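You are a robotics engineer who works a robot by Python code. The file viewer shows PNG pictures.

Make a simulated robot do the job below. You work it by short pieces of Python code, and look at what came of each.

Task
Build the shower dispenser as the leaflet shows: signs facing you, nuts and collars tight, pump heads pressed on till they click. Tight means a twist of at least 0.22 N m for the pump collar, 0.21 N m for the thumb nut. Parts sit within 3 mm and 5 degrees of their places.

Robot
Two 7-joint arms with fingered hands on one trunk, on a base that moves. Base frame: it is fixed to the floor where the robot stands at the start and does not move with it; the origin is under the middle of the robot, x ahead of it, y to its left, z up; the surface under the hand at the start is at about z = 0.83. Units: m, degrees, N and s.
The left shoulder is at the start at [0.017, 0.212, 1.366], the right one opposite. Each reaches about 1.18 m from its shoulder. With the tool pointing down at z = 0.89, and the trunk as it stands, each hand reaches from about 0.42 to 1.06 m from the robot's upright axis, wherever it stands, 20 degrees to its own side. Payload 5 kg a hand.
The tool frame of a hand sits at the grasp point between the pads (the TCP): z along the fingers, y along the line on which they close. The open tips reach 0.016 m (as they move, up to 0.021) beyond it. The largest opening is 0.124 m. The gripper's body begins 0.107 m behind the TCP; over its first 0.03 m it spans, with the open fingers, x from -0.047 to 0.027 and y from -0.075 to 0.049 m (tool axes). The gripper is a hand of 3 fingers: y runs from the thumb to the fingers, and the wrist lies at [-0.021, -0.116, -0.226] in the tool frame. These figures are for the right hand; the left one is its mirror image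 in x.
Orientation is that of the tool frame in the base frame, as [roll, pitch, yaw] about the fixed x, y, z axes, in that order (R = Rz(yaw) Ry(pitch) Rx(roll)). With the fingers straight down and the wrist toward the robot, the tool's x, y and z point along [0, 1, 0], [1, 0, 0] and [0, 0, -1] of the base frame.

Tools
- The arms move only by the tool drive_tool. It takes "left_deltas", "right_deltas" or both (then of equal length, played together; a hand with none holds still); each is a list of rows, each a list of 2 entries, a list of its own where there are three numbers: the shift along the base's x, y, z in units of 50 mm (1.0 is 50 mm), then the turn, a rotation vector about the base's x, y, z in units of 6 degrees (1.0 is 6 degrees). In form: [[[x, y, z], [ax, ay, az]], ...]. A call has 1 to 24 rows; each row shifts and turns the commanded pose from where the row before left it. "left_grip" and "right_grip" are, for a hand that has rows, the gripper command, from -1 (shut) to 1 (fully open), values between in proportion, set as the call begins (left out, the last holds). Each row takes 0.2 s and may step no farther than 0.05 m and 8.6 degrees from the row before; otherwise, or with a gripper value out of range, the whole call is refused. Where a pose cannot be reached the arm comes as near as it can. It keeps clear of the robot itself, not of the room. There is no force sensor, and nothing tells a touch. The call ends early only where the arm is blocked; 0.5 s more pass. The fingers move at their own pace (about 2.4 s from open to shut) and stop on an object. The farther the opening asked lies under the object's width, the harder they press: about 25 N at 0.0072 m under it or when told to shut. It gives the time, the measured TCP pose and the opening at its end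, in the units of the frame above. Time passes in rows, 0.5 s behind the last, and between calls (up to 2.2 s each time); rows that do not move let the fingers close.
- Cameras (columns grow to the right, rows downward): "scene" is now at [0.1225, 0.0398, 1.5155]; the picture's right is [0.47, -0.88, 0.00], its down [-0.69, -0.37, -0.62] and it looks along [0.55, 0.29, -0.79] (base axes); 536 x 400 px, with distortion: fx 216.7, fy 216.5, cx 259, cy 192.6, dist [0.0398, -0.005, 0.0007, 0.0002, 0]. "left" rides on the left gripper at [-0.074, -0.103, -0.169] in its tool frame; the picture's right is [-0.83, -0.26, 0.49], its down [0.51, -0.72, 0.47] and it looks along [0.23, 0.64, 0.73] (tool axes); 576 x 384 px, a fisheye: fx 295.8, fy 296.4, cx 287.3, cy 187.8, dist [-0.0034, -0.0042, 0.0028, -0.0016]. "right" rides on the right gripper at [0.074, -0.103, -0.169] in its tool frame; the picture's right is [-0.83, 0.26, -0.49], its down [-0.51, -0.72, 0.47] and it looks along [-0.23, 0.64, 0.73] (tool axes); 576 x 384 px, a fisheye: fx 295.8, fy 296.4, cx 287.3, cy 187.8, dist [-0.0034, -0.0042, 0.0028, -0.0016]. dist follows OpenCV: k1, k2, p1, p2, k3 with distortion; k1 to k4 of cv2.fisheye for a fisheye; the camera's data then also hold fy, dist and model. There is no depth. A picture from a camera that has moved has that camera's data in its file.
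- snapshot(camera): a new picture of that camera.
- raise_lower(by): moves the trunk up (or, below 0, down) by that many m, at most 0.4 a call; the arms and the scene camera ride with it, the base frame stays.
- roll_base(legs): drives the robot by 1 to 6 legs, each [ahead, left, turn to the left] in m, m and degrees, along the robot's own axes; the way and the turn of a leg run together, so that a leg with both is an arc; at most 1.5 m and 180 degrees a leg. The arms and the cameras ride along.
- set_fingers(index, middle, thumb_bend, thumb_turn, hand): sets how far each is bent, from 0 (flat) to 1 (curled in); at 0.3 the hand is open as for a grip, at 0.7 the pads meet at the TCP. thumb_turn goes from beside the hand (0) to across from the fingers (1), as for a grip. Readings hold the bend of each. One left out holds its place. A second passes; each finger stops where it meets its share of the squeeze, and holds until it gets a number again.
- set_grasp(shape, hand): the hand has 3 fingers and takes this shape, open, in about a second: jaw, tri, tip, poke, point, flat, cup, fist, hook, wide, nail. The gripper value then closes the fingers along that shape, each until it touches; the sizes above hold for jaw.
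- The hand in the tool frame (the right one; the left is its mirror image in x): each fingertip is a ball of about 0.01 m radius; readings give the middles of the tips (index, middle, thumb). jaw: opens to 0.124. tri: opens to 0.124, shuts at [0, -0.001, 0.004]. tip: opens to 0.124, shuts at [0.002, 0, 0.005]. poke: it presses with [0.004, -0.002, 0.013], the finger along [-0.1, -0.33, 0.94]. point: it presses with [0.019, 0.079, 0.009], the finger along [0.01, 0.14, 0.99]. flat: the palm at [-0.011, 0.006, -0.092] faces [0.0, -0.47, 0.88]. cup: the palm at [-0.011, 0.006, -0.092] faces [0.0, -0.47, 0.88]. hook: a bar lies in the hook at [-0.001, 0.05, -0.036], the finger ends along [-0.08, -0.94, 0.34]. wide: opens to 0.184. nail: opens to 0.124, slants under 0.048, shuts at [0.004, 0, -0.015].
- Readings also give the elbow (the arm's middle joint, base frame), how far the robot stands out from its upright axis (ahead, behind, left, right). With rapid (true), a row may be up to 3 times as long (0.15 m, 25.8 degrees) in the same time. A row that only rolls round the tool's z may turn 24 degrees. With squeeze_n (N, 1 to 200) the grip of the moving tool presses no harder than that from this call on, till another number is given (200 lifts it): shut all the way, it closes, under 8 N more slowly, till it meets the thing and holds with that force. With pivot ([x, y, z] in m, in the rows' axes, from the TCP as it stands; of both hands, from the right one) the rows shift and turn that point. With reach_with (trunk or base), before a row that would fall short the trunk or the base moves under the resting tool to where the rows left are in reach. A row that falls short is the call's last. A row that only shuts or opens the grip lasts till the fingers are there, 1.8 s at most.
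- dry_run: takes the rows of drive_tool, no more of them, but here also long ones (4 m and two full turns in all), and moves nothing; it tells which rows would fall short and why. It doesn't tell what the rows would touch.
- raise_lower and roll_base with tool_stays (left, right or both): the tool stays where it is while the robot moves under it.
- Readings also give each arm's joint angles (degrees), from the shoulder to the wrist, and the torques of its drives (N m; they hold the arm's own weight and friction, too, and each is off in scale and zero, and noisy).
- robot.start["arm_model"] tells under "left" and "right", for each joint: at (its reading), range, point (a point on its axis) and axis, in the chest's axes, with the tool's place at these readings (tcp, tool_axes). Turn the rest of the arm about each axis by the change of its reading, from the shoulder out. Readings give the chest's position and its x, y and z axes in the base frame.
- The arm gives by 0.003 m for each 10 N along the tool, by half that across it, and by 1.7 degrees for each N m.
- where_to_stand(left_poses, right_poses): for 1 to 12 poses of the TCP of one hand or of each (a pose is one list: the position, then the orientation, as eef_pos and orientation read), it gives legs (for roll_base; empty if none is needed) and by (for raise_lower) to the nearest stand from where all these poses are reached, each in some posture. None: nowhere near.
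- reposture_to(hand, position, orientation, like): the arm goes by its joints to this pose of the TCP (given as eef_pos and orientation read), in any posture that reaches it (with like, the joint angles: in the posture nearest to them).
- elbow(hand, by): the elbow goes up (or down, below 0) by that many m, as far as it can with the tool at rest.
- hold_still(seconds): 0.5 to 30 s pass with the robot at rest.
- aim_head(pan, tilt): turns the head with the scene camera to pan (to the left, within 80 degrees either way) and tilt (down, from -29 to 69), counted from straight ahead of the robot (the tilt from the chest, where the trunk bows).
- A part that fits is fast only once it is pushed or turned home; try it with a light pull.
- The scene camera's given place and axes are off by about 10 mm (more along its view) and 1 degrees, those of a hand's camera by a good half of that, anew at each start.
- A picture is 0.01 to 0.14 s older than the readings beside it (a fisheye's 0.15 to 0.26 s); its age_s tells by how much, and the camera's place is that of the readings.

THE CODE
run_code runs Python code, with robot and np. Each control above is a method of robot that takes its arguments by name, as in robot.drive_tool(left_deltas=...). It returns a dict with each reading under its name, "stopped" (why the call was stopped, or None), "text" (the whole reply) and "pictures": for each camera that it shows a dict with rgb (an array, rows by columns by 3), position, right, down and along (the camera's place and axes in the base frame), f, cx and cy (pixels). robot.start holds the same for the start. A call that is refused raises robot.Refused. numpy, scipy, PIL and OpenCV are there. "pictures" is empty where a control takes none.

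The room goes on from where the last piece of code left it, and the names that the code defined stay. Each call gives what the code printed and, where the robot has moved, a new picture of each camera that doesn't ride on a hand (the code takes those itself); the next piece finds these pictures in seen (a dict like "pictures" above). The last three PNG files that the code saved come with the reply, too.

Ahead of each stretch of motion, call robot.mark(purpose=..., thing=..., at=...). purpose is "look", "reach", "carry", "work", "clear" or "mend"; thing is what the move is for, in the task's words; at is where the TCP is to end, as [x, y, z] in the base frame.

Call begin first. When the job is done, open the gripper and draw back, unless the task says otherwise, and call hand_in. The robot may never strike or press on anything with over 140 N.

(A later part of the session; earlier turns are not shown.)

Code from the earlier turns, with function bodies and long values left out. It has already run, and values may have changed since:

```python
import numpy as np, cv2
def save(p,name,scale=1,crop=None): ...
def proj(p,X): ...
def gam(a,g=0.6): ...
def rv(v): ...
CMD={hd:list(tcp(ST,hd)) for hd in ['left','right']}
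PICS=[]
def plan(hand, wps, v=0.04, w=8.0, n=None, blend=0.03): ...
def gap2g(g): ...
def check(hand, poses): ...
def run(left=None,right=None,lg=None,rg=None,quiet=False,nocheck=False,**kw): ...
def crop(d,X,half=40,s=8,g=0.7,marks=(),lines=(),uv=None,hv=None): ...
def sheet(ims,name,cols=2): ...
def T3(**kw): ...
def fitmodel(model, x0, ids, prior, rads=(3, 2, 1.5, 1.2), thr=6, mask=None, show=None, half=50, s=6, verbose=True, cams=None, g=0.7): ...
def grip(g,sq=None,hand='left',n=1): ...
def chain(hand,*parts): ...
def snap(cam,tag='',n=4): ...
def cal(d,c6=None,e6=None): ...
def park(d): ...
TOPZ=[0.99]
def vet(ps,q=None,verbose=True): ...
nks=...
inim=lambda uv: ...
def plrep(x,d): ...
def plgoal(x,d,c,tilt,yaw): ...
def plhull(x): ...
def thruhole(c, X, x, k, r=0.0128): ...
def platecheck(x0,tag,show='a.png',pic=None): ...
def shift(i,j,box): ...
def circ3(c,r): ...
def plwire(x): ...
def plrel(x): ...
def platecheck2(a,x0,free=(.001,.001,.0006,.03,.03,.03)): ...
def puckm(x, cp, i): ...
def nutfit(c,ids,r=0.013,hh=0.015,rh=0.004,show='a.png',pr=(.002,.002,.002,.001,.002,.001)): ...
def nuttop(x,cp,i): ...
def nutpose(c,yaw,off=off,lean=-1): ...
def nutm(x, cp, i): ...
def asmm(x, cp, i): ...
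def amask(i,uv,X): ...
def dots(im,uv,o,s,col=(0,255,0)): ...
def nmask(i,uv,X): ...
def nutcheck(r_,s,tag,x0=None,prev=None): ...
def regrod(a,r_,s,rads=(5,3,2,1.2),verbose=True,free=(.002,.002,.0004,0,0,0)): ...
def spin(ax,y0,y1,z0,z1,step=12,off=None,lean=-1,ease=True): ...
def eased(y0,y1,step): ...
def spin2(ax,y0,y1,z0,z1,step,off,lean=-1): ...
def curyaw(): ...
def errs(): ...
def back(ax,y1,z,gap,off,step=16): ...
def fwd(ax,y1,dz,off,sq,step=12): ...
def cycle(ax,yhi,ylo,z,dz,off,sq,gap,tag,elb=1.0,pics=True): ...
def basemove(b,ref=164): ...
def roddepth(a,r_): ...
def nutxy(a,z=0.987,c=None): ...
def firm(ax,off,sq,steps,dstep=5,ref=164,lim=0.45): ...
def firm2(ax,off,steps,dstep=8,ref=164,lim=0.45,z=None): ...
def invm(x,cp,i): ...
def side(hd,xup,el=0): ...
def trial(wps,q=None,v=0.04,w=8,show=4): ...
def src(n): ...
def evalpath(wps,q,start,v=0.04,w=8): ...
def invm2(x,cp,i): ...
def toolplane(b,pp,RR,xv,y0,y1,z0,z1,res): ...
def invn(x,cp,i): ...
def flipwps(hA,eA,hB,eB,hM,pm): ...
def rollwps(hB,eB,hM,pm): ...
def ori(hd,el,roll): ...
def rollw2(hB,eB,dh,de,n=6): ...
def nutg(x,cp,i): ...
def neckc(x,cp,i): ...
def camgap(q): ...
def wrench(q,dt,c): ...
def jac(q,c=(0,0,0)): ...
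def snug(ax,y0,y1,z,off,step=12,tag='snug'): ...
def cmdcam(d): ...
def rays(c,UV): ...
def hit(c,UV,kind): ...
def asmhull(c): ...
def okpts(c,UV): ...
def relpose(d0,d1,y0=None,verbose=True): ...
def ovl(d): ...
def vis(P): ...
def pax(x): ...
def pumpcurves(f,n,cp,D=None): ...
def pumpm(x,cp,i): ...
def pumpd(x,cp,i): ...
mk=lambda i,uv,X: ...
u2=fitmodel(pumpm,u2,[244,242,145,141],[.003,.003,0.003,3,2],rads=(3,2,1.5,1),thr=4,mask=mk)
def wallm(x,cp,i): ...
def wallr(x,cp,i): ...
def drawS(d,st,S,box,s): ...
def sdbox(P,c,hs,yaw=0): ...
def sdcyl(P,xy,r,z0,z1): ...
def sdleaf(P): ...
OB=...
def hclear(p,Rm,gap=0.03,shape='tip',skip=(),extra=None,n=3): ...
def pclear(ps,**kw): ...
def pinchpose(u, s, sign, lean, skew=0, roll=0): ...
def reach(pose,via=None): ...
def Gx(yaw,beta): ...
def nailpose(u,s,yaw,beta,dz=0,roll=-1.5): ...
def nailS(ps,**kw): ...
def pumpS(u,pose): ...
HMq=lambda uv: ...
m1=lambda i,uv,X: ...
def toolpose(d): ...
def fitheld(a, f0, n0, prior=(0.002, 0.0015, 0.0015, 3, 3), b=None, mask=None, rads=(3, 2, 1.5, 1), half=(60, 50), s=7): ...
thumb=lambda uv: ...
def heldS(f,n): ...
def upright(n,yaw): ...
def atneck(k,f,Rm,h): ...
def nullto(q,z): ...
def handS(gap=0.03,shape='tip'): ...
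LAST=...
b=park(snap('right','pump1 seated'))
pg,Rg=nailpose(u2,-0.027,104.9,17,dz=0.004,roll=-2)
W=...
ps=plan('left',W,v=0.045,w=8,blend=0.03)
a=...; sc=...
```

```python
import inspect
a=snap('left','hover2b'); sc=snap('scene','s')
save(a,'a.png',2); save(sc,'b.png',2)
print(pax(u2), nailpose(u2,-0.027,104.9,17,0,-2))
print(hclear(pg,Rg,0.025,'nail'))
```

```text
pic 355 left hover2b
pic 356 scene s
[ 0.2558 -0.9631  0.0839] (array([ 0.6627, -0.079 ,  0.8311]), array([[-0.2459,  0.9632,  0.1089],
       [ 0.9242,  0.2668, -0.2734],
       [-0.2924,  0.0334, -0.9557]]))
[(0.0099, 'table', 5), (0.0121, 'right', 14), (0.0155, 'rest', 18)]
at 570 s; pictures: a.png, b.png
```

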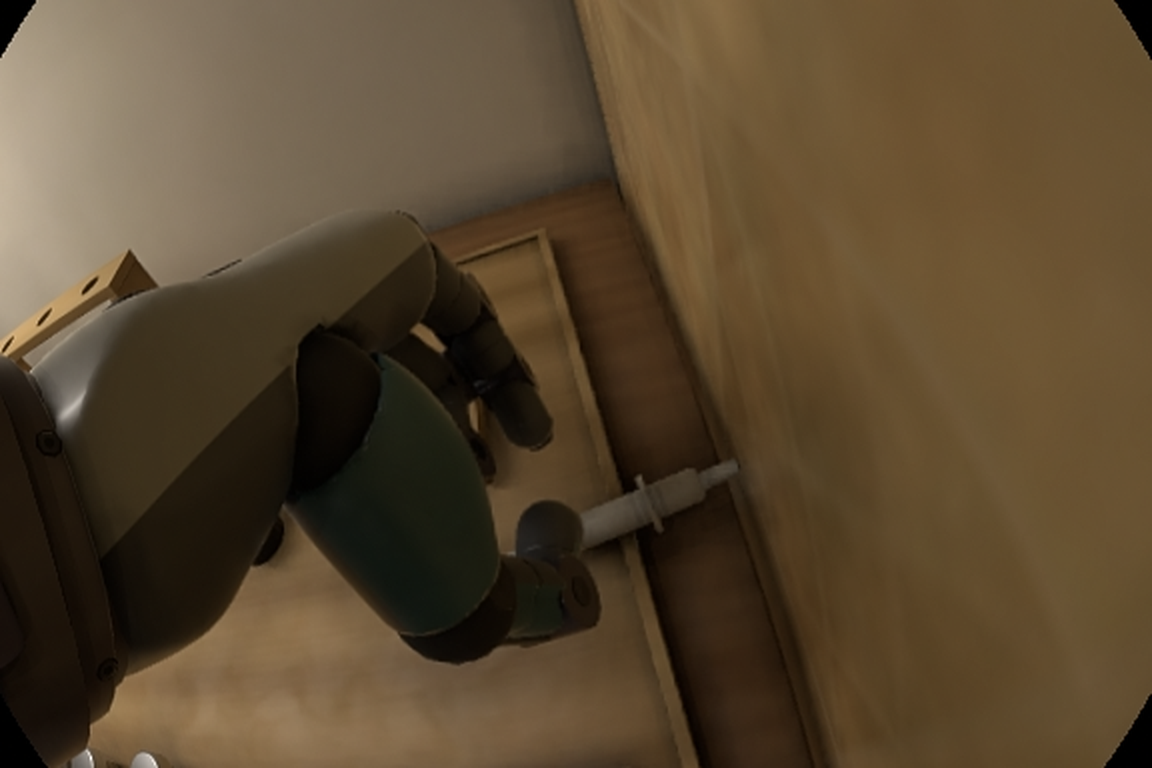

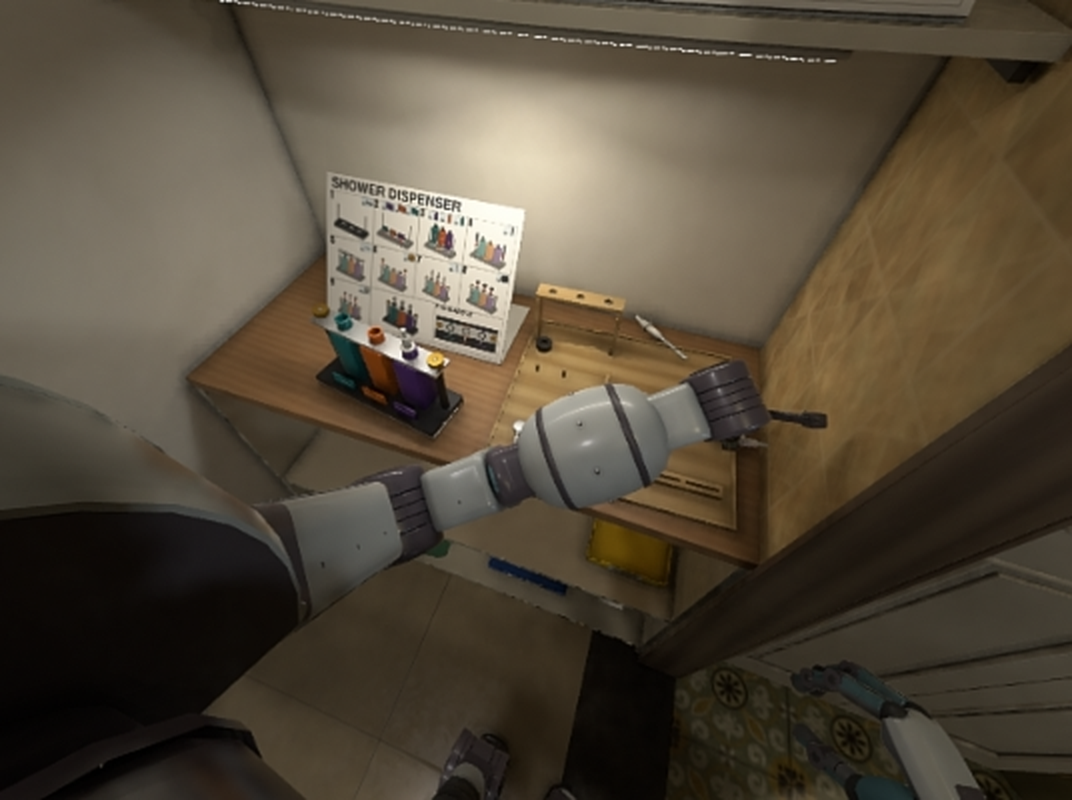

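```python
robot.mark(purpose='reach',thing='pump',at=[0.6627,-0.079,0.834])
p1=np.array([0.6621,-0.079,0.850]); p2=np.array([0.6621,-0.079,0.8328])
ps=plan('left',[(p1,Rg)],v=0.012,w=4)
CMDs=CMD['left']
r=run(left=chain('left',dict(wps=[(p1,Rg)],v=0.012,w=4),dict(wps=[(p2,Rg)],v=0.005,w=2))+[(p2,Rg)]) if False else None
ps=[(CMD['left'][0]+(p1-CMD['left'][0])*t,Rg) for t in (0.4,0.75,1.0)]+[(p1+(p2-p1)*t,Rg) for t in (0.35,0.65,0.85,1.0,1.0)]
r=run(left=ps)
print(errs(), LAST['left_fingertips'])
a=snap('left','at pump2')
save(a,'a.png',4,crop=(200,170,420,320))
```

```text
left t 572.0 pos [ 0.6633 -0.0803  0.8344] err mm [ 1.2 -1.3  1.6] ori [177.9, 17.0, 104.4] err [ 0.02 -0.09 -0.47] gap 0.0244 elbow [0.2354, 0.2915, 0.9436]
(array([ 1.2, -1.3,  1.6]), array([ 0.02, -0.09, -0.47])) [[-0.005, 0.0232, -0.0139], [0.0124, -0.0038, -0.0573], [-0.0031, -0.023, -0.0163]]
pic 357 left at pump2
at 572 s; pictures: scene, a.png
```

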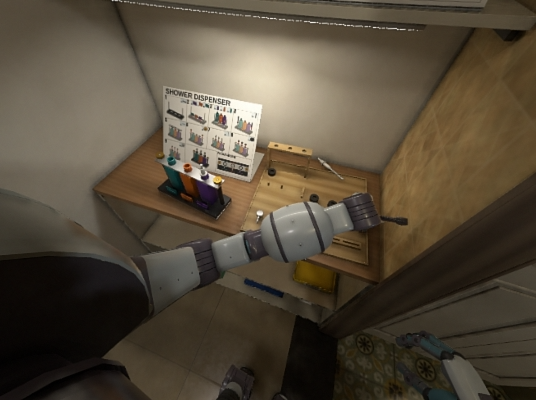

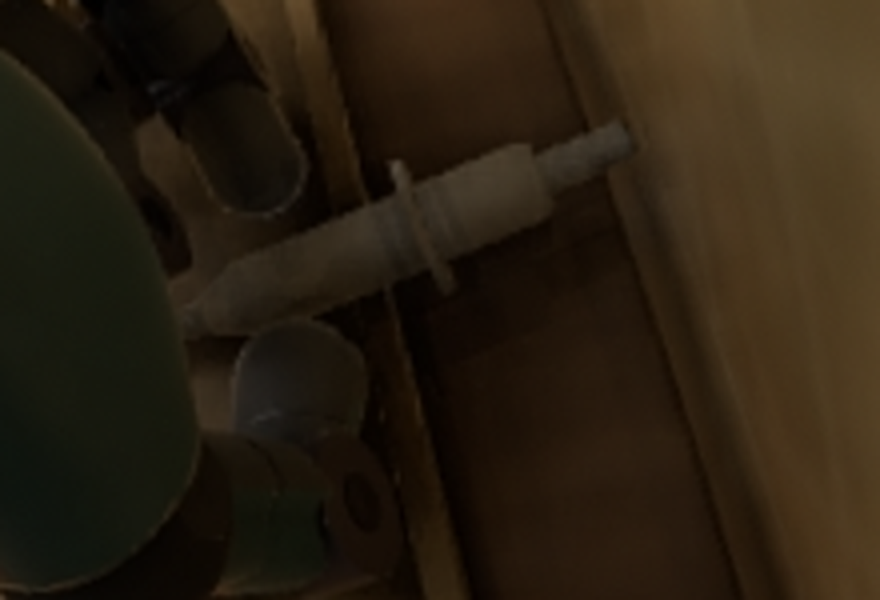

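```python
p3=np.array([0.6621,-0.0787,0.8318])
r=run(left=[(p3,Rg)])
print(errs())
grip(0.004,8,n=5)
print(errs(), LAST['left_fingertips'],LAST['left_finger_gap'])
a=snap('left','pinch pump2')
save(dict(rgb=gam(a['rgb'],0.6)) if False else a,'a.png',4,crop=(200,170,420,320))
```

```text
left t 572.4 pos [ 0.6615 -0.079   0.8341] err mm [-0.6 -0.3  2.3] ori [177.9, 17.0, 104.3] err [ 0.02 -0.09 -0.57] gap 0.0244 elbow [0.2322, 0.2969, 0.9448]
(array([-0.6, -0.3,  2.3]), array([ 0.02, -0.09, -0.57]))
left t 574.6 pos [ 0.6616 -0.079   0.8339] err mm [-0.5 -0.3  2.1] ori [177.9, 17.0, 104.3] err [ 0.02 -0.09 -0.57] gap 0.0079 elbow [0.2335, 0.2947, 0.9465]
tips [[-0.0063, 0.0118, -0.0147], [0.0132, -0.0043, -0.07], [-0.0018, -0.0175, -0.0168]] bend [0.74, 1.0, 0.5, 1.0]
(array([-0.5, -0.3,  2.1]), array([ 0.02, -0.09, -0.57])) [[-0.0063, 0.0118, -0.0147], [0.0132, -0.0043, -0.07], [-0.0018, -0.0175, -0.0168]] 0.0079
pic 358 left pinch pump2
at 575 s; pictures: scene, a.png
```

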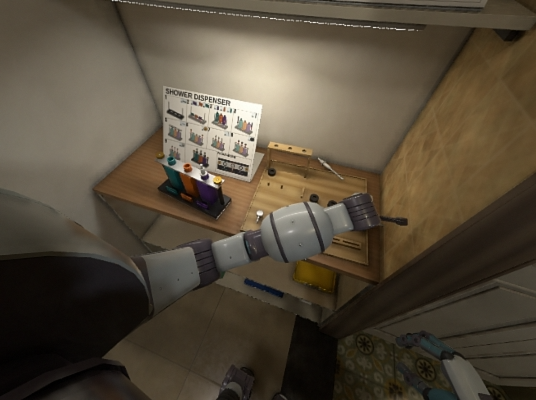

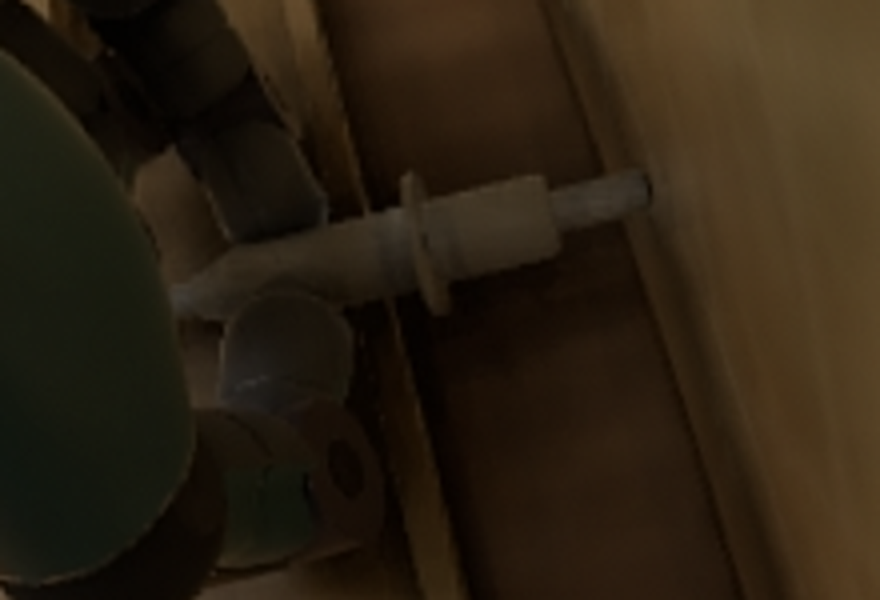

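```python
robot.mark(purpose='carry',thing='pump',at=[0.655,-0.05,0.90])
p0=CMD['left'][0].copy()
ps=[(p0+np.array(d),Rg) for d in [(0,0.0003,0.005),(0,0.001,0.012),(-0.001,0.004,0.021),(-0.002,0.010,0.033),(-0.004,0.018,0.047),(-0.006,0.026,0.058),(-0.007,0.030,0.062),(-0.007,0.030,0.062)]]
r=run(left=ps)
print(LAST['left_fingertips'],LAST['left_finger_gap'])
a=snap('left','lifted pump2')
save(a,'a.png',4,crop=(200,170,420,320))
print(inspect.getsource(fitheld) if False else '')
```

```text
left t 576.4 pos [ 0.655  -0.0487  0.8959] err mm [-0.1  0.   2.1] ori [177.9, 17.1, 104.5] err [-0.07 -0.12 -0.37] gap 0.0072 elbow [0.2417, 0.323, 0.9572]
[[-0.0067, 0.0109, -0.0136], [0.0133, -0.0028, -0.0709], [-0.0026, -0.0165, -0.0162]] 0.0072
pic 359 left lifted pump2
at 576 s; pictures: scene, a.png
```

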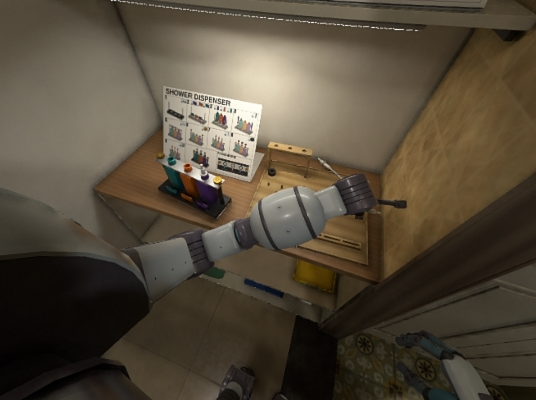

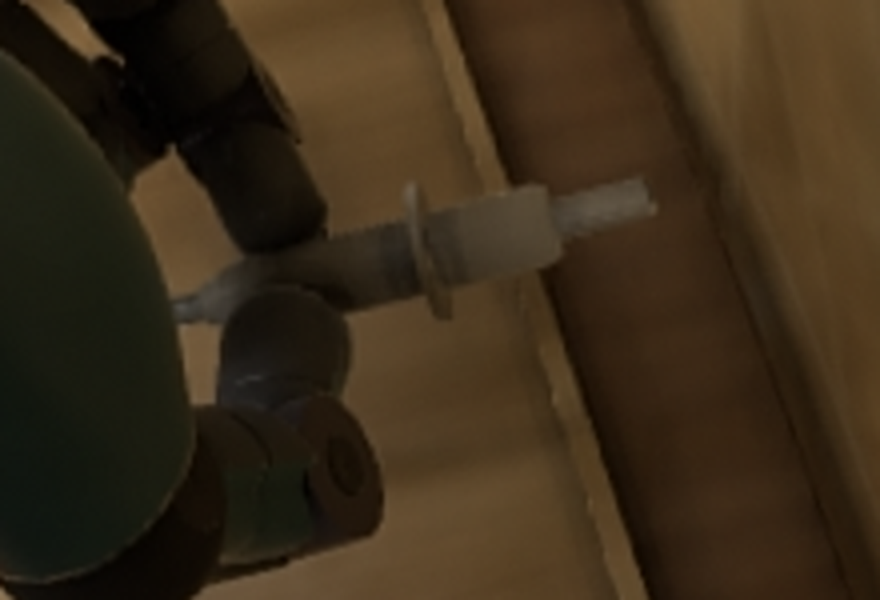

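```python
n0=np.array([-0.97,-0.13,0.21]); n0/=np.linalg.norm(n0)
c0=np.array([-0.0046,-0.0028,-0.0125]); f0=c0+0.026*n0
def thumb2(uv):
    return ((uv[:,0]<290)&(uv[:,1]>238))|(uv[:,0]<252)|((uv[:,0]<285)&(uv[:,1]<236))
res=fitheld(a,f0,n0,prior=(.003,.002,.0003,5,0.001),mask=lambda i,uv,X:inim(uv)&~thumb2(uv))
print(res)
```

```text
fit [-0.0289 -0.0077 -0.0071 -2.1391  0.    ] 
 sd [0.0001 0.0002 0.0003 0.3729 0.001 ] n [54] med px 0.27
(array([-0.0289, -0.0077, -0.0071]), array([-0.9637, -0.1668,  0.2086]))
at 576 s; pictures: none, as the robot has not moved
```

```python
f2,n2=res
print(TOPZ)
for yaw in (145,150,155,160,165):
    out=upright(n2,yaw)
    Rm=out[0] if isinstance(out,tuple) else out
    print(yaw,out[1:] if isinstance(out,tuple) else '', np.round(Rm,3).tolist(), np.round(Rm@n2,3))
    for h in (0.127,0.036,0.033):
        p=atneck(1,f2,Rm,h)
        print('  ',h,np.round(p,4),hclear(p,Rm,0.008,'nail'),hclear(p,Rm,0.034,'nail'))
```

```text
[1.028]
145  [[0.073, 0.586, 0.807], [-0.257, 0.793, -0.552], [-0.964, -0.167, 0.209]] [-0.  0.  1.]
Traceback (most recent call last):
  File "code277", line 9, in <module>
    print('  ',h,np.round(p,4),hclear(p,Rm,0.008,'nail'),hclear(p,Rm,0.034,'nail'))
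                 ~~~~~~~~^^^^^
ValueError: setting an array element with a sequence. The requested array has an inhomogeneous shape after 2 dimensions. The detected shape was (2, 3) + inhomogeneous part.
at 576 s; pictures: none, as the robot has not moved
```

```python
for yaw in (145,150,155,160,165):
    Rm=upright(n2,yaw)
    print(yaw, np.round(Rm,3).tolist())
    for h in (0.127,0.036,0.033):
        p,_=atneck(1,f2,Rm,h)
        print('  ',h,np.round(p,4),hclear(p,Rm,0.008,'nail'),hclear(p,Rm,0.034,'nail'))
print(handS(0.034,'nail').round(4) if hasattr(handS(0.034,'nail'),'round') else handS(0.034,'nail'))
```

```text
145 [[0.073, 0.586, 0.807], [-0.257, 0.793, -0.552], [-0.964, -0.167, 0.209]]
   0.127 [0.4923 0.5115 1.088 ] [(0.0464, 'neck0', 20), (0.0607, 'plate', 20), (0.0614, 'nutL', 20)] [(0.0464, 'neck0', 20), (0.0607, 'plate', 20), (0.0614, 'nutL', 20)]
   0.036 [0.4923 0.5115 0.997 ] [(-0.0137, 'bottles', 19), (-0.0109, 'neck0', 2), (-0.0107, 'plate', 19)] [(-0.0137, 'bottles', 19), (-0.0108, 'neck0', 2), (-0.0107, 'plate', 19)]
   0.033 [0.4923 0.5115 0.994 ] [(-0.0137, 'bottles', 19), (-0.0128, 'plate', 18), (-0.0111, 'neck0', 2)] [(-0.0137, 'bottles', 19), (-0.0128, 'plate', 18), (-0.0108, 'neck0', 2)]
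150 [[0.095, 0.515, 0.852], [-0.249, 0.841, -0.48], [-0.964, -0.167, 0.209]]
   0.127 [0.4927 0.5126 1.088 ] [(0.0495, 'neck0', 20), (0.0625, 'plate', 20), (0.0644, 'neck1', 18)] [(0.0495, 'neck0', 20), (0.0625, 'plate', 20), (0.0644, 'neck1', 18)]
   0.036 [0.4927 0.5126 0.997 ] [(-0.0113, 'neck0', 2), (-0.0098, 'plate', 18), (-0.0094, 'bottles', 19)] [(-0.0124, 'neck0', 2), (-0.0098, 'plate', 18), (-0.0094, 'bottles', 19)]
   0.033 [0.4927 0.5126 0.994 ] [(-0.0143, 'neck0', 2), (-0.0128, 'plate', 18), (-0.0094, 'bottles', 19)] [(-0.0154, 'neck0', 2), (-0.0128, 'plate', 18), (-0.0094, 'bottles', 19)]
155 [[0.117, 0.439, 0.891], [-0.24, 0.883, -0.404], [-0.964, -0.167, 0.209]]
   0.127 [0.493  0.5138 1.088 ] [(0.0531, 'neck0', 20), (0.0644, 'neck1', 18), (0.0646, 'plate', 20)] [(0.0531, 'neck0', 20), (0.0639, 'pumpR', 6), (0.0644, 'neck1', 18)]
   0.036 [0.493  0.5138 0.997 ] [(-0.0113, 'neck0', 2), (-0.0098, 'plate', 18), (-0.0053, 'bottles', 19)] [(-0.0124, 'neck0', 2), (-0.0098, 'plate', 18), (-0.0053, 'bottles', 19)]
   0.033 [0.493  0.5138 0.994 ] [(-0.0143, 'neck0', 2), (-0.0128, 'plate', 18), (-0.0074, 'bottles', 18)] [(-0.0154, 'neck0', 2), (-0.0128, 'plate', 18), (-0.0074, 'bottles', 18)]
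160 [[0.137, 0.361, 0.923], [-0.229, 0.918, -0.325], [-0.964, -0.167, 0.209]]
   0.127 [0.4933 0.5149 1.088 ] [(0.057, 'neck0', 20), (0.0636, 'pumpR', 6), (0.0644, 'neck1', 18)] [(0.057, 'neck0', 20), (0.0618, 'pumpR', 6), (0.0644, 'neck1', 18)]
   0.036 [0.4933 0.5149 0.997 ] [(-0.0113, 'neck0', 2), (-0.0098, 'plate', 18), (-0.0044, 'bottles', 18)] [(-0.0124, 'neck0', 2), (-0.0098, 'plate', 18), (-0.0044, 'bottles', 18)]
   0.033 [0.4933 0.5149 0.994 ] [(-0.0128, 'plate', 18), (-0.0124, 'neck0', 2), (-0.0074, 'bottles', 18)] [(-0.0154, 'neck0', 2), (-0.0128, 'plate', 18), (-0.0074, 'bottles', 18)]
165 [[0.157, 0.279, 0.947], [-0.216, 0.946, -0.243], [-0.964, -0.167, 0.209]]
   0.127 [0.4934 0.5161 1.088 ] [(0.0611, 'neck0', 20), (0.0621, 'pumpR', 6), (0.0644, 'neck1', 18)] [(0.06, 'pumpR', 6), (0.0611, 'neck0', 20), (0.0644, 'neck1', 18)]
   0.036 [0.4934 0.5161 0.997 ] [(-0.0098, 'plate', 18), (-0.0079, 'neck0', 2), (-0.0044, 'bottles', 18)] [(-0.0124, 'neck0', 2), (-0.0098, 'plate', 18), (-0.0044, 'bottles', 18)]
   0.033 [0.4934 0.5161 0.994 ] [(-0.0128, 'plate', 18), (-0.0079, 'neck0', 2), (-0.0074, 'bottles', 18)] [(-0.0128, 'plate', 18), (-0.0125, 'neck0', 2), (-0.0074, 'bottles', 18)]
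[[-0.0055  0.026  -0.0148  0.011 ]
 [-0.007   0.048  -0.016   0.011 ]
 [-0.009   0.0605 -0.041   0.012 ]
 [-0.01    0.0531 -0.07    0.012 ]
 [-0.011   0.04   -0.097   0.015 ]
 [-0.003  -0.028  -0.0165  0.011 ]
 [-0.002  -0.052  -0.022   0.013 ]
 [ 0.     -0.0585 -0.062   0.017 ]
 [ 0.     -0.044  -0.09    0.022 ]
 [ 0.008   0.022  -0.118   0.032 ]
 [ 0.01   -0.02   -0.132   0.036 ]
 [ 0.012  -0.05   -0.152   0.037 ]
 [ 0.02   -0.074  -0.17    0.042 ]
 [ 0.021  -0.116  -0.226   0.058 ]
 [-0.072  -0.112  -0.18    0.024 ]
 [-0.04   -0.108  -0.19    0.018 ]
 [ 0.013  -0.004  -0.06    0.01  ]
 [ 0.013  -0.003  -0.042   0.011 ]
 [ 0.015   0.022  -0.04    0.012 ]
 [ 0.017   0.03   -0.065   0.013 ]
 [ 0.019   0.038  -0.095   0.017 ]]
at 576 s; pictures: none, as the robot has not moved
```

```python
out=[]
for yaw in (140,145,150,155,160,165,170):
    for tx in (0,2,4):      # tilt: less pitch-up
        for ty in (0,2,4):  # tilt: less roll
            nn=n2.copy(); nn[2]-=np.radians(tx); nn[1]+=np.radians(ty); nn/=np.linalg.norm(nn)
            Rm=upright(nn,yaw)
            for h in np.arange(0.036,0.07,0.001):
                p,_=atneck(1,f2,Rm,h)
                c1=hclear(p,Rm,0.008,'nail')[0]; c2=hclear(p,Rm,0.034,'nail')[0]
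                if min(c1[0],c2[0])>0.003: out.append((round(h,3),yaw,tx,ty,c1,c2)); break
for o in sorted(out)[:25]: print(o)
print([o for o in out if o[2]==0 and o[3]==0])
```

```text
(np.float64(0.046), 160, 4, 4, (0.0034, 'plate', 18), (0.0034, 'plate', 18))
(np.float64(0.046), 165, 4, 4, (0.0034, 'plate', 18), (0.0034, 'plate', 18))
(np.float64(0.046), 170, 4, 4, (0.0035, 'plate', 18), (0.0035, 'plate', 18))
(np.float64(0.047), 165, 2, 4, (0.0035, 'neck1', 17), (0.0035, 'neck1', 17))
(np.float64(0.047), 170, 2, 4, (0.0035, 'neck1', 17), (0.0035, 'neck1', 17))
(np.float64(0.047), 170, 4, 2, (0.0036, 'plate', 18), (0.0036, 'plate', 18))
(np.float64(0.048), 160, 2, 4, (0.0033, 'plate', 19), (0.0033, 'plate', 19))
(np.float64(0.048), 160, 4, 2, (0.0046, 'neck0', 2), (0.0037, 'neck0', 2))
(np.float64(0.048), 165, 4, 2, (0.0046, 'plate', 18), (0.0038, 'neck0', 2))
(np.float64(0.048), 170, 2, 2, (0.0037, 'neck1', 17), (0.0037, 'neck1', 17))
(np.float64(0.048), 170, 4, 0, (0.0039, 'plate', 18), (0.0034, 'neck0', 2))
(np.float64(0.049), 155, 4, 4, (0.0033, 'plate', 19), (0.0033, 'plate', 19))
(np.float64(0.049), 160, 2, 2, (0.0037, 'plate', 19), (0.0037, 'neck0', 2))
(np.float64(0.049), 165, 2, 2, (0.0038, 'neck1', 17), (0.0037, 'neck0', 2))
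(np.float64(0.05), 155, 4, 0, (0.0035, 'plate', 19), (0.0035, 'neck0', 2))
(np.float64(0.05), 155, 4, 2, (0.0037, 'plate', 19), (0.0037, 'plate', 19))
(np.float64(0.05), 160, 4, 0, (0.0046, 'neck0', 2), (0.0035, 'neck0', 2))
(np.float64(0.05), 165, 4, 0, (0.0054, 'neck0', 2), (0.0036, 'neck0', 2))
(np.float64(0.05), 170, 2, 0, (0.0042, 'neck1', 17), (0.0039, 'neck0', 2))
(np.float64(0.051), 160, 2, 0, (0.0044, 'neck1', 17), (0.0035, 'neck0', 2))
(np.float64(0.051), 165, 2, 0, (0.0044, 'neck1', 17), (0.0035, 'neck0', 2))
(np.float64(0.052), 150, 4, 4, (0.0034, 'plate', 19), (0.0034, 'plate', 19))
(np.float64(0.052), 155, 2, 4, (0.0032, 'plate', 19), (0.0032, 'plate', 19))
(np.float64(0.053), 145, 4, 4, (0.0032, 'plate', 19), (0.0032, 'plate', 19))
(np.float64(0.053), 150, 4, 0, (0.0031, 'plate', 19), (0.0031, 'plate', 19))
[(np.float64(0.068), 140, 0, 0, (0.0034, 'neck0', 19), (0.0034, 'neck0', 19)), (np.float64(0.059), 145, 0, 0, (0.0037, 'plate', 19), (0.0037, 'plate', 19)), (np.float64(0.058), 150, 0, 0, (0.0034, 'plate', 19), (0.0034, 'plate', 19)), (np.float64(0.056), 155, 0, 0, (0.0032, 'plate', 19), (0.0032, 'plate', 19)), (np.float64(0.053), 160, 0, 0, (0.0033, 'neck1', 17), (0.0033, 'neck1', 17)), (np.float64(0.053), 165, 0, 0, (0.0033, 'neck1', 17), (0.0033, 'neck1', 17)), (np.float64(0.053), 170, 0, 0, (0.0033, 'neck1', 17), (0.0033, 'neck1', 17))]
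at 576 s; pictures: none, as the robot has not moved
```

```python
def tilted(n,tx,ty,yaw):
    nn=n.copy(); nn[2]-=np.radians(tx); nn[1]+=np.radians(ty); nn/=np.linalg.norm(nn)
    return upright(nn,yaw)
q0=LAST['left_joint angles']
for yaw in (155,160,165):
    RA=upright(n2,yaw)
    pH,_=atneck(1,f2,RA,0.127)
    wps=[(np.array([0.62,0.03,0.985]),Gx(112,24)),(np.array([0.53,0.22,1.10]),Gx(135,58)),(np.array([0.452,0.40,1.125]),rv([0,0,-5])@RA),(pH+[-0.012,-0.01,0.018],RA),(pH,RA)]
    ps=plan('left',wps,v=0.04,w=8)
    print(yaw,len(ps)); 
    trial(wps,show=5)
    print(vet(ps,verbose=False) if False else '')
    print(pclear(ps,gap=0.008,shape='nail',extra=heldS(f2,n2)))
```

```text
155 21
0 [ 0.65  -0.037  0.907] [ 35.  17. -44. 110.   3. -84.  70.] elb [0.24 0.33 0.96] err 0.0 marg 31.0 [0.14 0.25 0.45 0.08]
5 [0.587 0.1   1.027] [ 22.  28. -24. 134.   9. -84.  81.] elb [0.14 0.43 0.95] err 0.0 marg 10.0 [0.16 0.25 0.34 0.15]
10 [0.516 0.253 1.105] [ -8.  30.   8. 143.  14. -52.  96.] elb [-0.08  0.45  0.96] err 0.0168 marg 1.0 [0.18 0.34 0.28 0.24]
15 [0.455 0.399 1.124] [-25.  14.  26. 139.  25. -15. 107.] elb [-0.22  0.34  0.97] err 0.0 marg 5.0 [0.2  0.45 0.36 0.21]
19 [0.493 0.514 1.088] [-20.  20.  30. 125.  28.  -9. 109.] elb [-0.18  0.39  0.97] err 0.0 marg 19.0 [0.16 0.43 0.32 0.15]

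[(0.0122, 'neck1', 21, 20), (0.0215, 'pumpR', 21, 17), (0.0313, 'plate', 21, 20), (0.0353, 'right', 27, 0)]
160 21
0 [ 0.65  -0.037  0.907] [ 35.  17. -44. 110.   3. -84.  70.] elb [0.24 0.33 0.96] err 0.0 marg 31.0 [0.14 0.25 0.45 0.08]
5 [0.586 0.103 1.029] [ 22.  29. -24. 134.   9. -83.  81.] elb [0.13 0.43 0.95] err 0.0 marg 10.0 [0.16 0.25 0.34 0.15]
10 [0.514 0.256 1.105] [ -9.  28.   8. 144.  13. -52.  97.] elb [-0.09  0.44  0.96] err 0.0158 marg 0.0 [0.18 0.34 0.29 0.24]
15 [0.455 0.399 1.124] [-22.   8.  26. 140.  17. -18. 108.] elb [-0.21  0.3   0.95] err 0.0 marg 4.0 [0.21 0.45 0.41 0.21]
19 [0.493 0.515 1.088] [-17.  14.  31. 127.  20. -13. 111.] elb [-0.17  0.34  0.94] err 0.0 marg 17.0 [0.16 0.43 0.34 0.15]

[(0.0122, 'neck1', 21, 20), (0.0216, 'pumpR', 21, 17), (0.0313, 'plate', 21, 20), (0.0356, 'right', 27, 0)]
165 21
0 [ 0.65  -0.038  0.906] [ 35.  17. -44. 110.   3. -84.  70.] elb [0.24 0.33 0.96] err 0.0 marg 31.0 [0.14 0.25 0.45 0.08]
5 [0.589 0.096 1.025] [ 23.  28. -25. 133.   9. -84.  81.] elb [0.14 0.42 0.95] err 0.0 marg 11.0 [0.16 0.25 0.34 0.15]
10 [0.52  0.244 1.103] [ -6.  29.   5. 144.  12. -56.  96.] elb [-0.06  0.45  0.96] err 0.0188 marg 0.0 [0.19 0.33 0.29 0.24]
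15 [0.462 0.376 1.122] [-21.   6.  23. 142.   9. -23. 107.] elb [-0.2   0.27  0.94] err 0.0 marg 2.0 [0.21 0.44 0.44 0.22]
20 [0.493 0.516 1.088] [-14.   8.  32. 128.  13. -16. 112.] elb [-0.15  0.3   0.92] err 0.0 marg 16.0 [0.15 0.43 0.36 0.15]
20 [0.493 0.516 1.088] [-14.   8.  32. 128.  13. -16. 112.] elb [-0.15  0.3   0.92] err 0.0 marg 16.0 [0.15 0.43 0.36 0.15]

[(0.0122, 'neck1', 21, 20), (0.0219, 'pumpR', 21, 17), (0.0313, 'plate', 21, 20), (0.0358, 'right', 27, 0)]
at 576 s; pictures: none, as the robot has not moved
```

```python
RA=upright(n2,160)
pH,_=atneck(1,f2,RA,0.127)
wps=[(np.array([0.645,0.04,0.985]),Gx(112,24)),(np.array([0.60,0.26,1.10]),Gx(133,58)),(np.array([0.53,0.45,1.145]),rv([0,0,-4])@RA),(pH+[0.002,-0.003,0.025],RA),(pH,RA)]
ps=plan('left',wps,v=0.04,w=8)
print(len(ps)); trial(wps,show=3)
print(pclear(ps,gap=0.008,shape='nail',extra=heldS(f2,n2)))
print(check('left',ps))
```

```text
21
0 [ 0.654 -0.036  0.907] [ 36.  17. -44. 110.   3. -83.  70.] elb [0.24 0.33 0.96] err 0.0 marg 32.0 [0.14 0.24 0.45 0.08]
3 [0.643 0.047 0.988] [ 33.  24. -33. 121.  10. -88.  72.] elb [0.22 0.39 0.97] err 0.0 marg 23.0 [0.12 0.19 0.39 0.1 ]
6 [0.623 0.149 1.042] [ 21.  31. -17. 131.  15. -77.  81.] elb [0.13 0.45 0.96] err 0.0 marg 13.0 [0.14 0.22 0.32 0.15]
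9 [0.602 0.251 1.095] [  8.  33.   1. 136.  20. -65.  88.] elb [0.04 0.47 0.96] err 0.0 marg 8.0 [0.15 0.24 0.28 0.2 ]
12 [0.571 0.339 1.119] [ -5.  24.  17. 136.  21. -45.  93.] elb [-0.06  0.42  0.94] err 0.0 marg 8.0 [0.13 0.31 0.32 0.21]
15 [0.539 0.426 1.139] [ -9.  13.  27. 134.  24. -29.  99.] elb [-0.1   0.33  0.92] err 0.0 marg 10.0 [0.13 0.36 0.39 0.19]
18 [0.495 0.512 1.105] [-14.  11.  33. 128.  29. -17. 100.] elb [-0.15  0.33  0.93] err 0.0 marg 16.0 [0.15 0.41 0.34 0.16]
19 [0.493 0.515 1.088] [-15.  12.  32. 127.  29. -14. 100.] elb [-0.16  0.33  0.93] err 0.0 marg 17.0 [0.16 0.43 0.34 0.15]
[(0.0122, 'neck1', 21, 20), (0.0313, 'plate', 21, 20), (0.0358, 'right', 27, 0), (0.0363, 'pumpR', 21, 17)]
(True, 'every row is in reach')
at 576 s; pictures: scene
```

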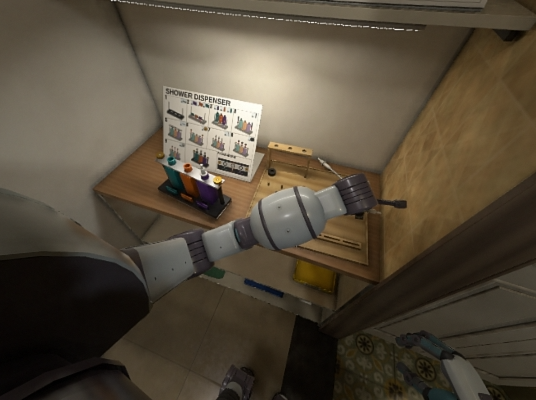

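```python
pH,_=atneck(1,f2,RA,0.130)
robot.mark(purpose='carry',thing='pump',at=pH.round(4).tolist())
wps=[(np.array([0.645,0.04,0.985]),Gx(112,24)),(np.array([0.60,0.26,1.10]),Gx(133,58)),(np.array([0.53,0.45,1.145]),rv([0,0,-4])@RA),(pH+[0.002,-0.003,0.025],RA),(pH,RA)]
ps=plan('left',wps,v=0.036,w=7)
r=run(left=ps+[ps[-1]])
print(LAST['left_joint angles'],LAST['left_fingertips'])
a=snap('left','hover neck1'); b=park(snap('right','side')); sc=snap('scene','s')
X=np.r_[nks[1][:2],1.03]
sheet([crop(a,np.r_[nks[1][:2],1.09],110,4),crop(b,X,45,9),crop(sc,X,45,9)],'a.png',cols=3) if False else None
save(a,'a.png',2)
sheet([crop(b,X,45,9),crop(sc,X,45,9)],'b.png',cols=2)
```

```text
left t 581.3 pos [0.4956 0.5145 1.0921] err mm [ 2.3 -0.4  1.1] ori [-37.5, 74.9, -57.8] err [ 0.49 -0.05  0.17] gap 0.0071 elbow [-0.1499, 0.3227, 0.9325]
[-14.5, 11.1, 32.6, 126.7, 30.4, -15.0, 97.9] [[-0.0067, 0.0109, -0.0136], [0.0133, -0.0028, -0.0709], [-0.0026, -0.0165, -0.0162]]
pic 360 left hover neck1
pic 361 right side
pic 362 scene s
at 581 s; pictures: scene, a.png, b.png
```

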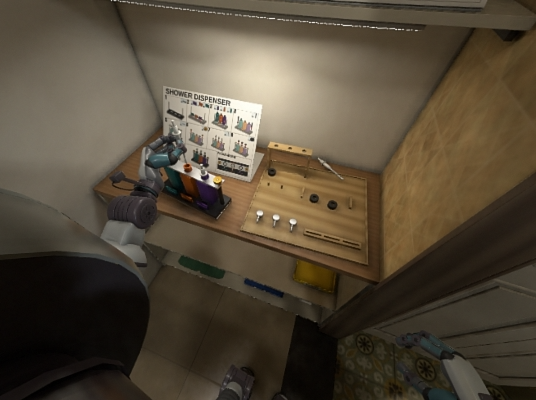

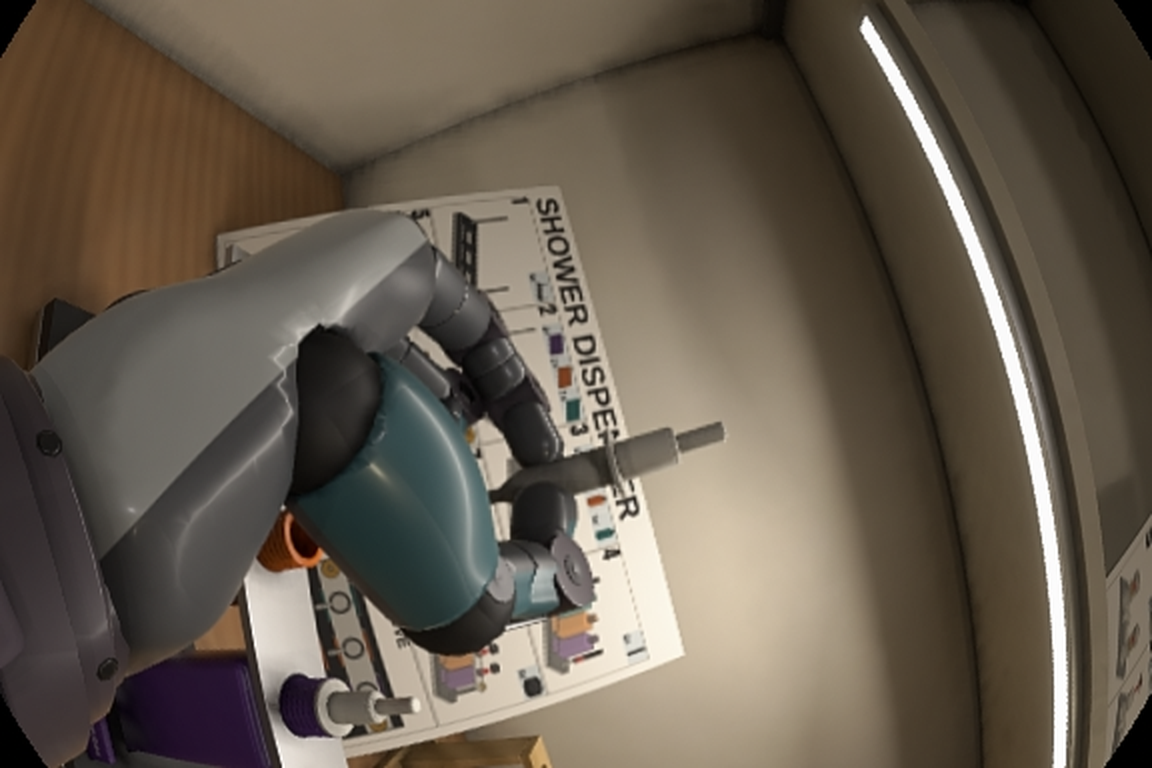

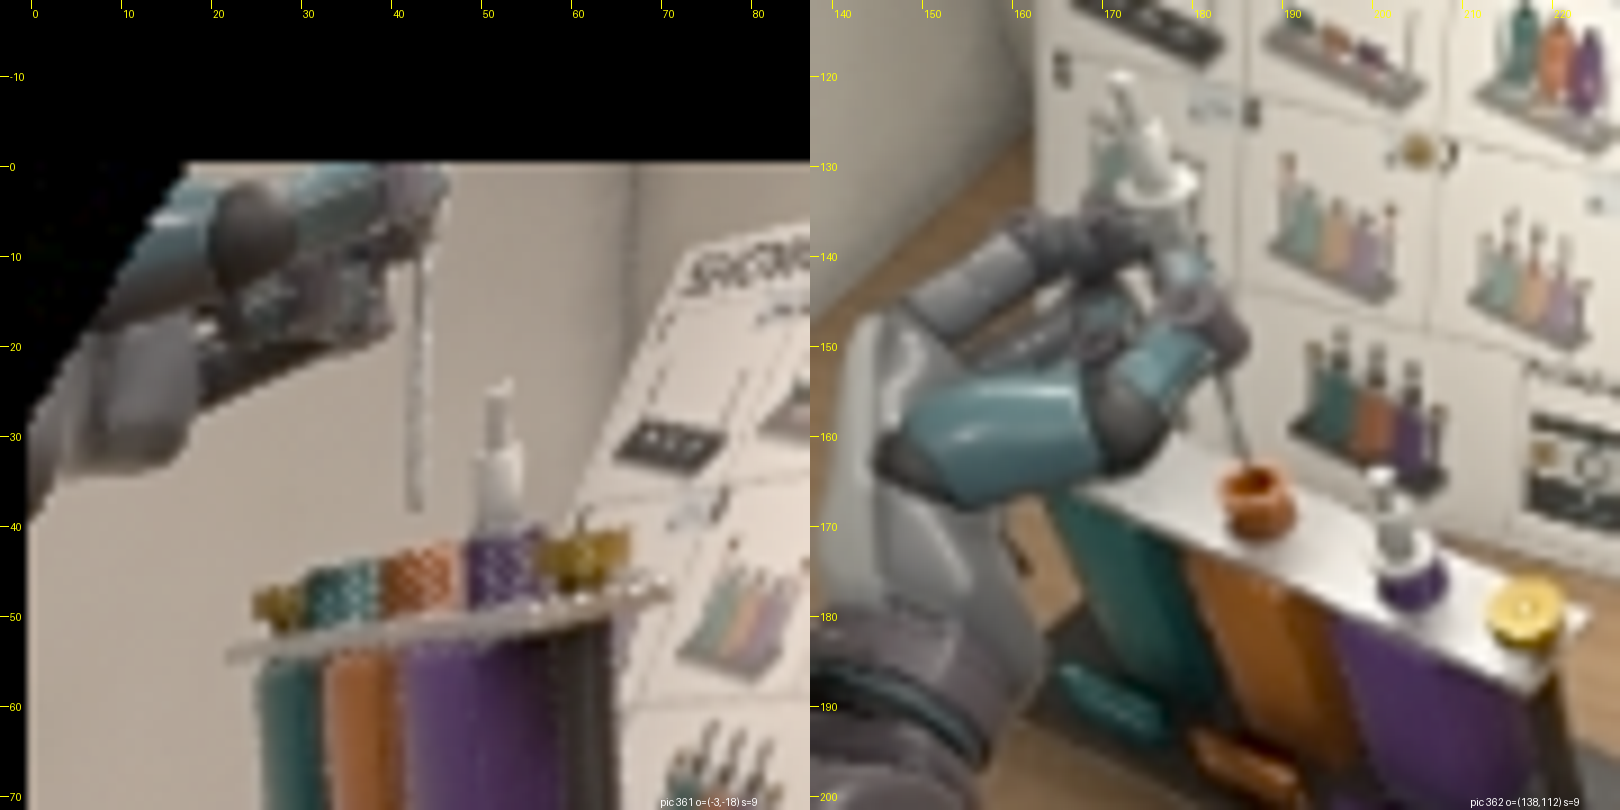

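```python
for h in (0,0.013):
    X=np.r_[nks[1][:2],0.9875+h]
    print(h,proj(cal(b),X),proj(cal(sc),X))
print(T3(p361=(42.6,38.2),p362=(186.1,163.2)))
res=fitheld(a,f2,n2,prior=(.003,.002,.0003,5,0.001),mask=lambda i,uv,X:inim(uv)&~thumb2(uv)); print(res)
X=np.r_[nks[1][:2],0.995]
sheet([crop(b,X,14,28,marks=[np.r_[nks[1][:2],0.9875]]),crop(sc,X,14,28,marks=[np.r_[nks[1][:2],0.9875]])],'b.png',cols=2)
```

```text
0 [42.3696 43.1011] [186.5385 166.2529]
0.013 [42.2641 38.1385] [185.4988 163.4505]
[0.4813 0.516  1.0003] [[0.2, -0.1], [-0.1, 0.1]]
[0.4813 0.516  1.0003]
fit [-0.0297 -0.0069 -0.0069  2.6165 -0.    ] 
 sd [0.0001 0.0003 0.0004 0.378  0.001 ] n [50] med px 0.25
(array([-0.0297, -0.0069, -0.0069]), array([-0.9701, -0.1216,  0.21  ]))
at 581 s; pictures: b.png
```

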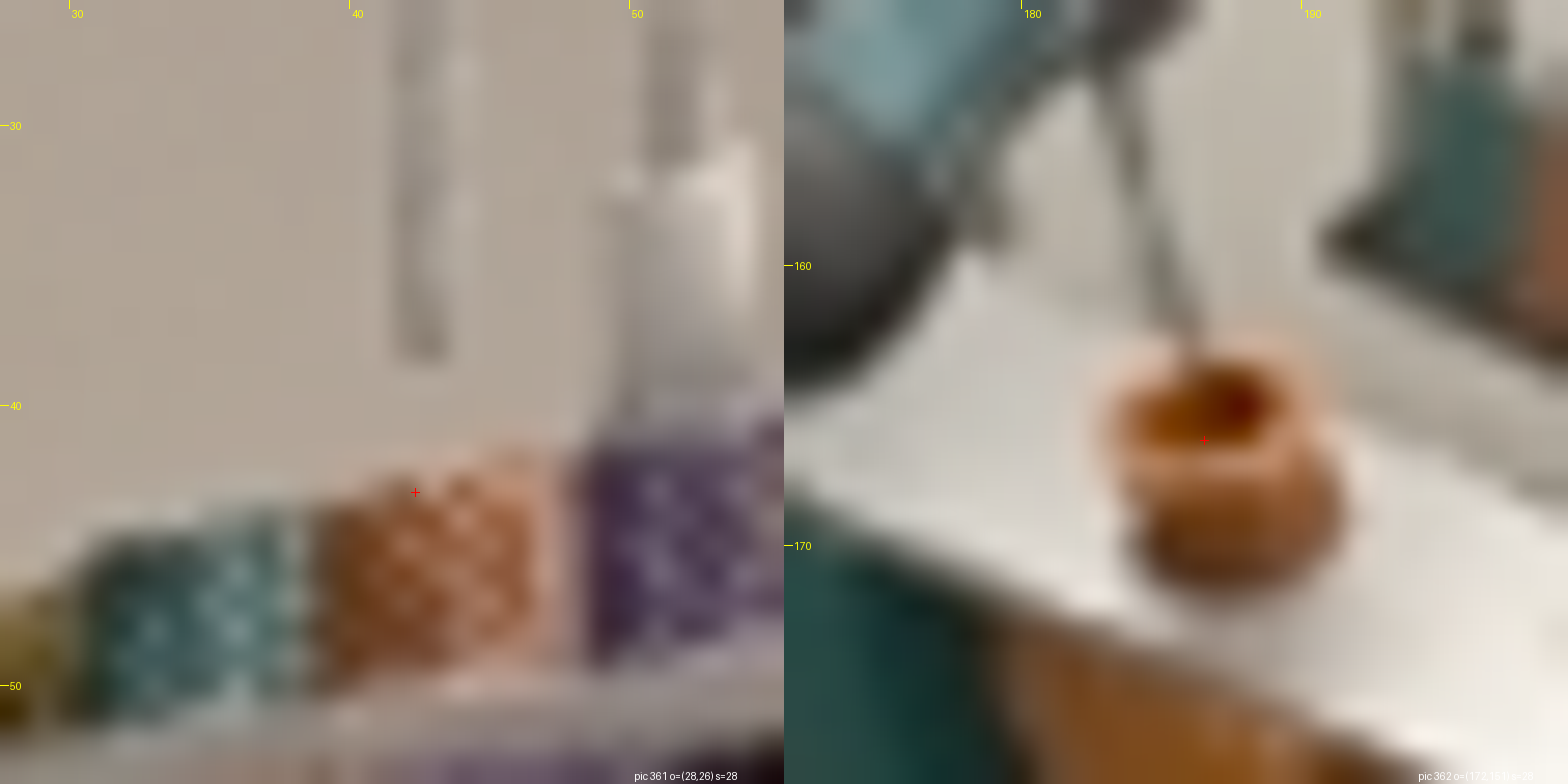

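```python
pL,_=atneck(1,f2,RA,0.052); pL=pL+[-0.0012,0.0002,0]
robot.mark(purpose='carry',thing='pump',at=pL.round(4).tolist())
p0=CMD['left'][0].copy()
zs=[0.008,0.017,0.028,0.041,0.054,0.065,0.073,0.078,0.078]
ps=[(p0+(pL-p0)*(z/0.078),RA) for z in zs]
r=run(left=ps)
a=snap('left','in neck1'); b=park(snap('right','side')); sc=snap('scene','s')
X=np.r_[nks[1][:2],1.01]
save(a,'a.png',4,crop=(150,150,420,380))
sheet([crop(b,X,30,13),crop(sc,X,30,13)],'b.png',cols=2)
```

```text
left t 583.2 pos [0.4935 0.5148 1.0156] err mm [ 1.4 -0.3  2.6] ori [-37.5, 74.9, -57.8] err [ 0.49 -0.05  0.17] gap 0.0071 elbow [-0.1695, 0.3276, 0.9421]
pic 363 left in neck1
pic 364 right side
pic 365 scene s
at 583 s; pictures: scene, a.png, b.png
```

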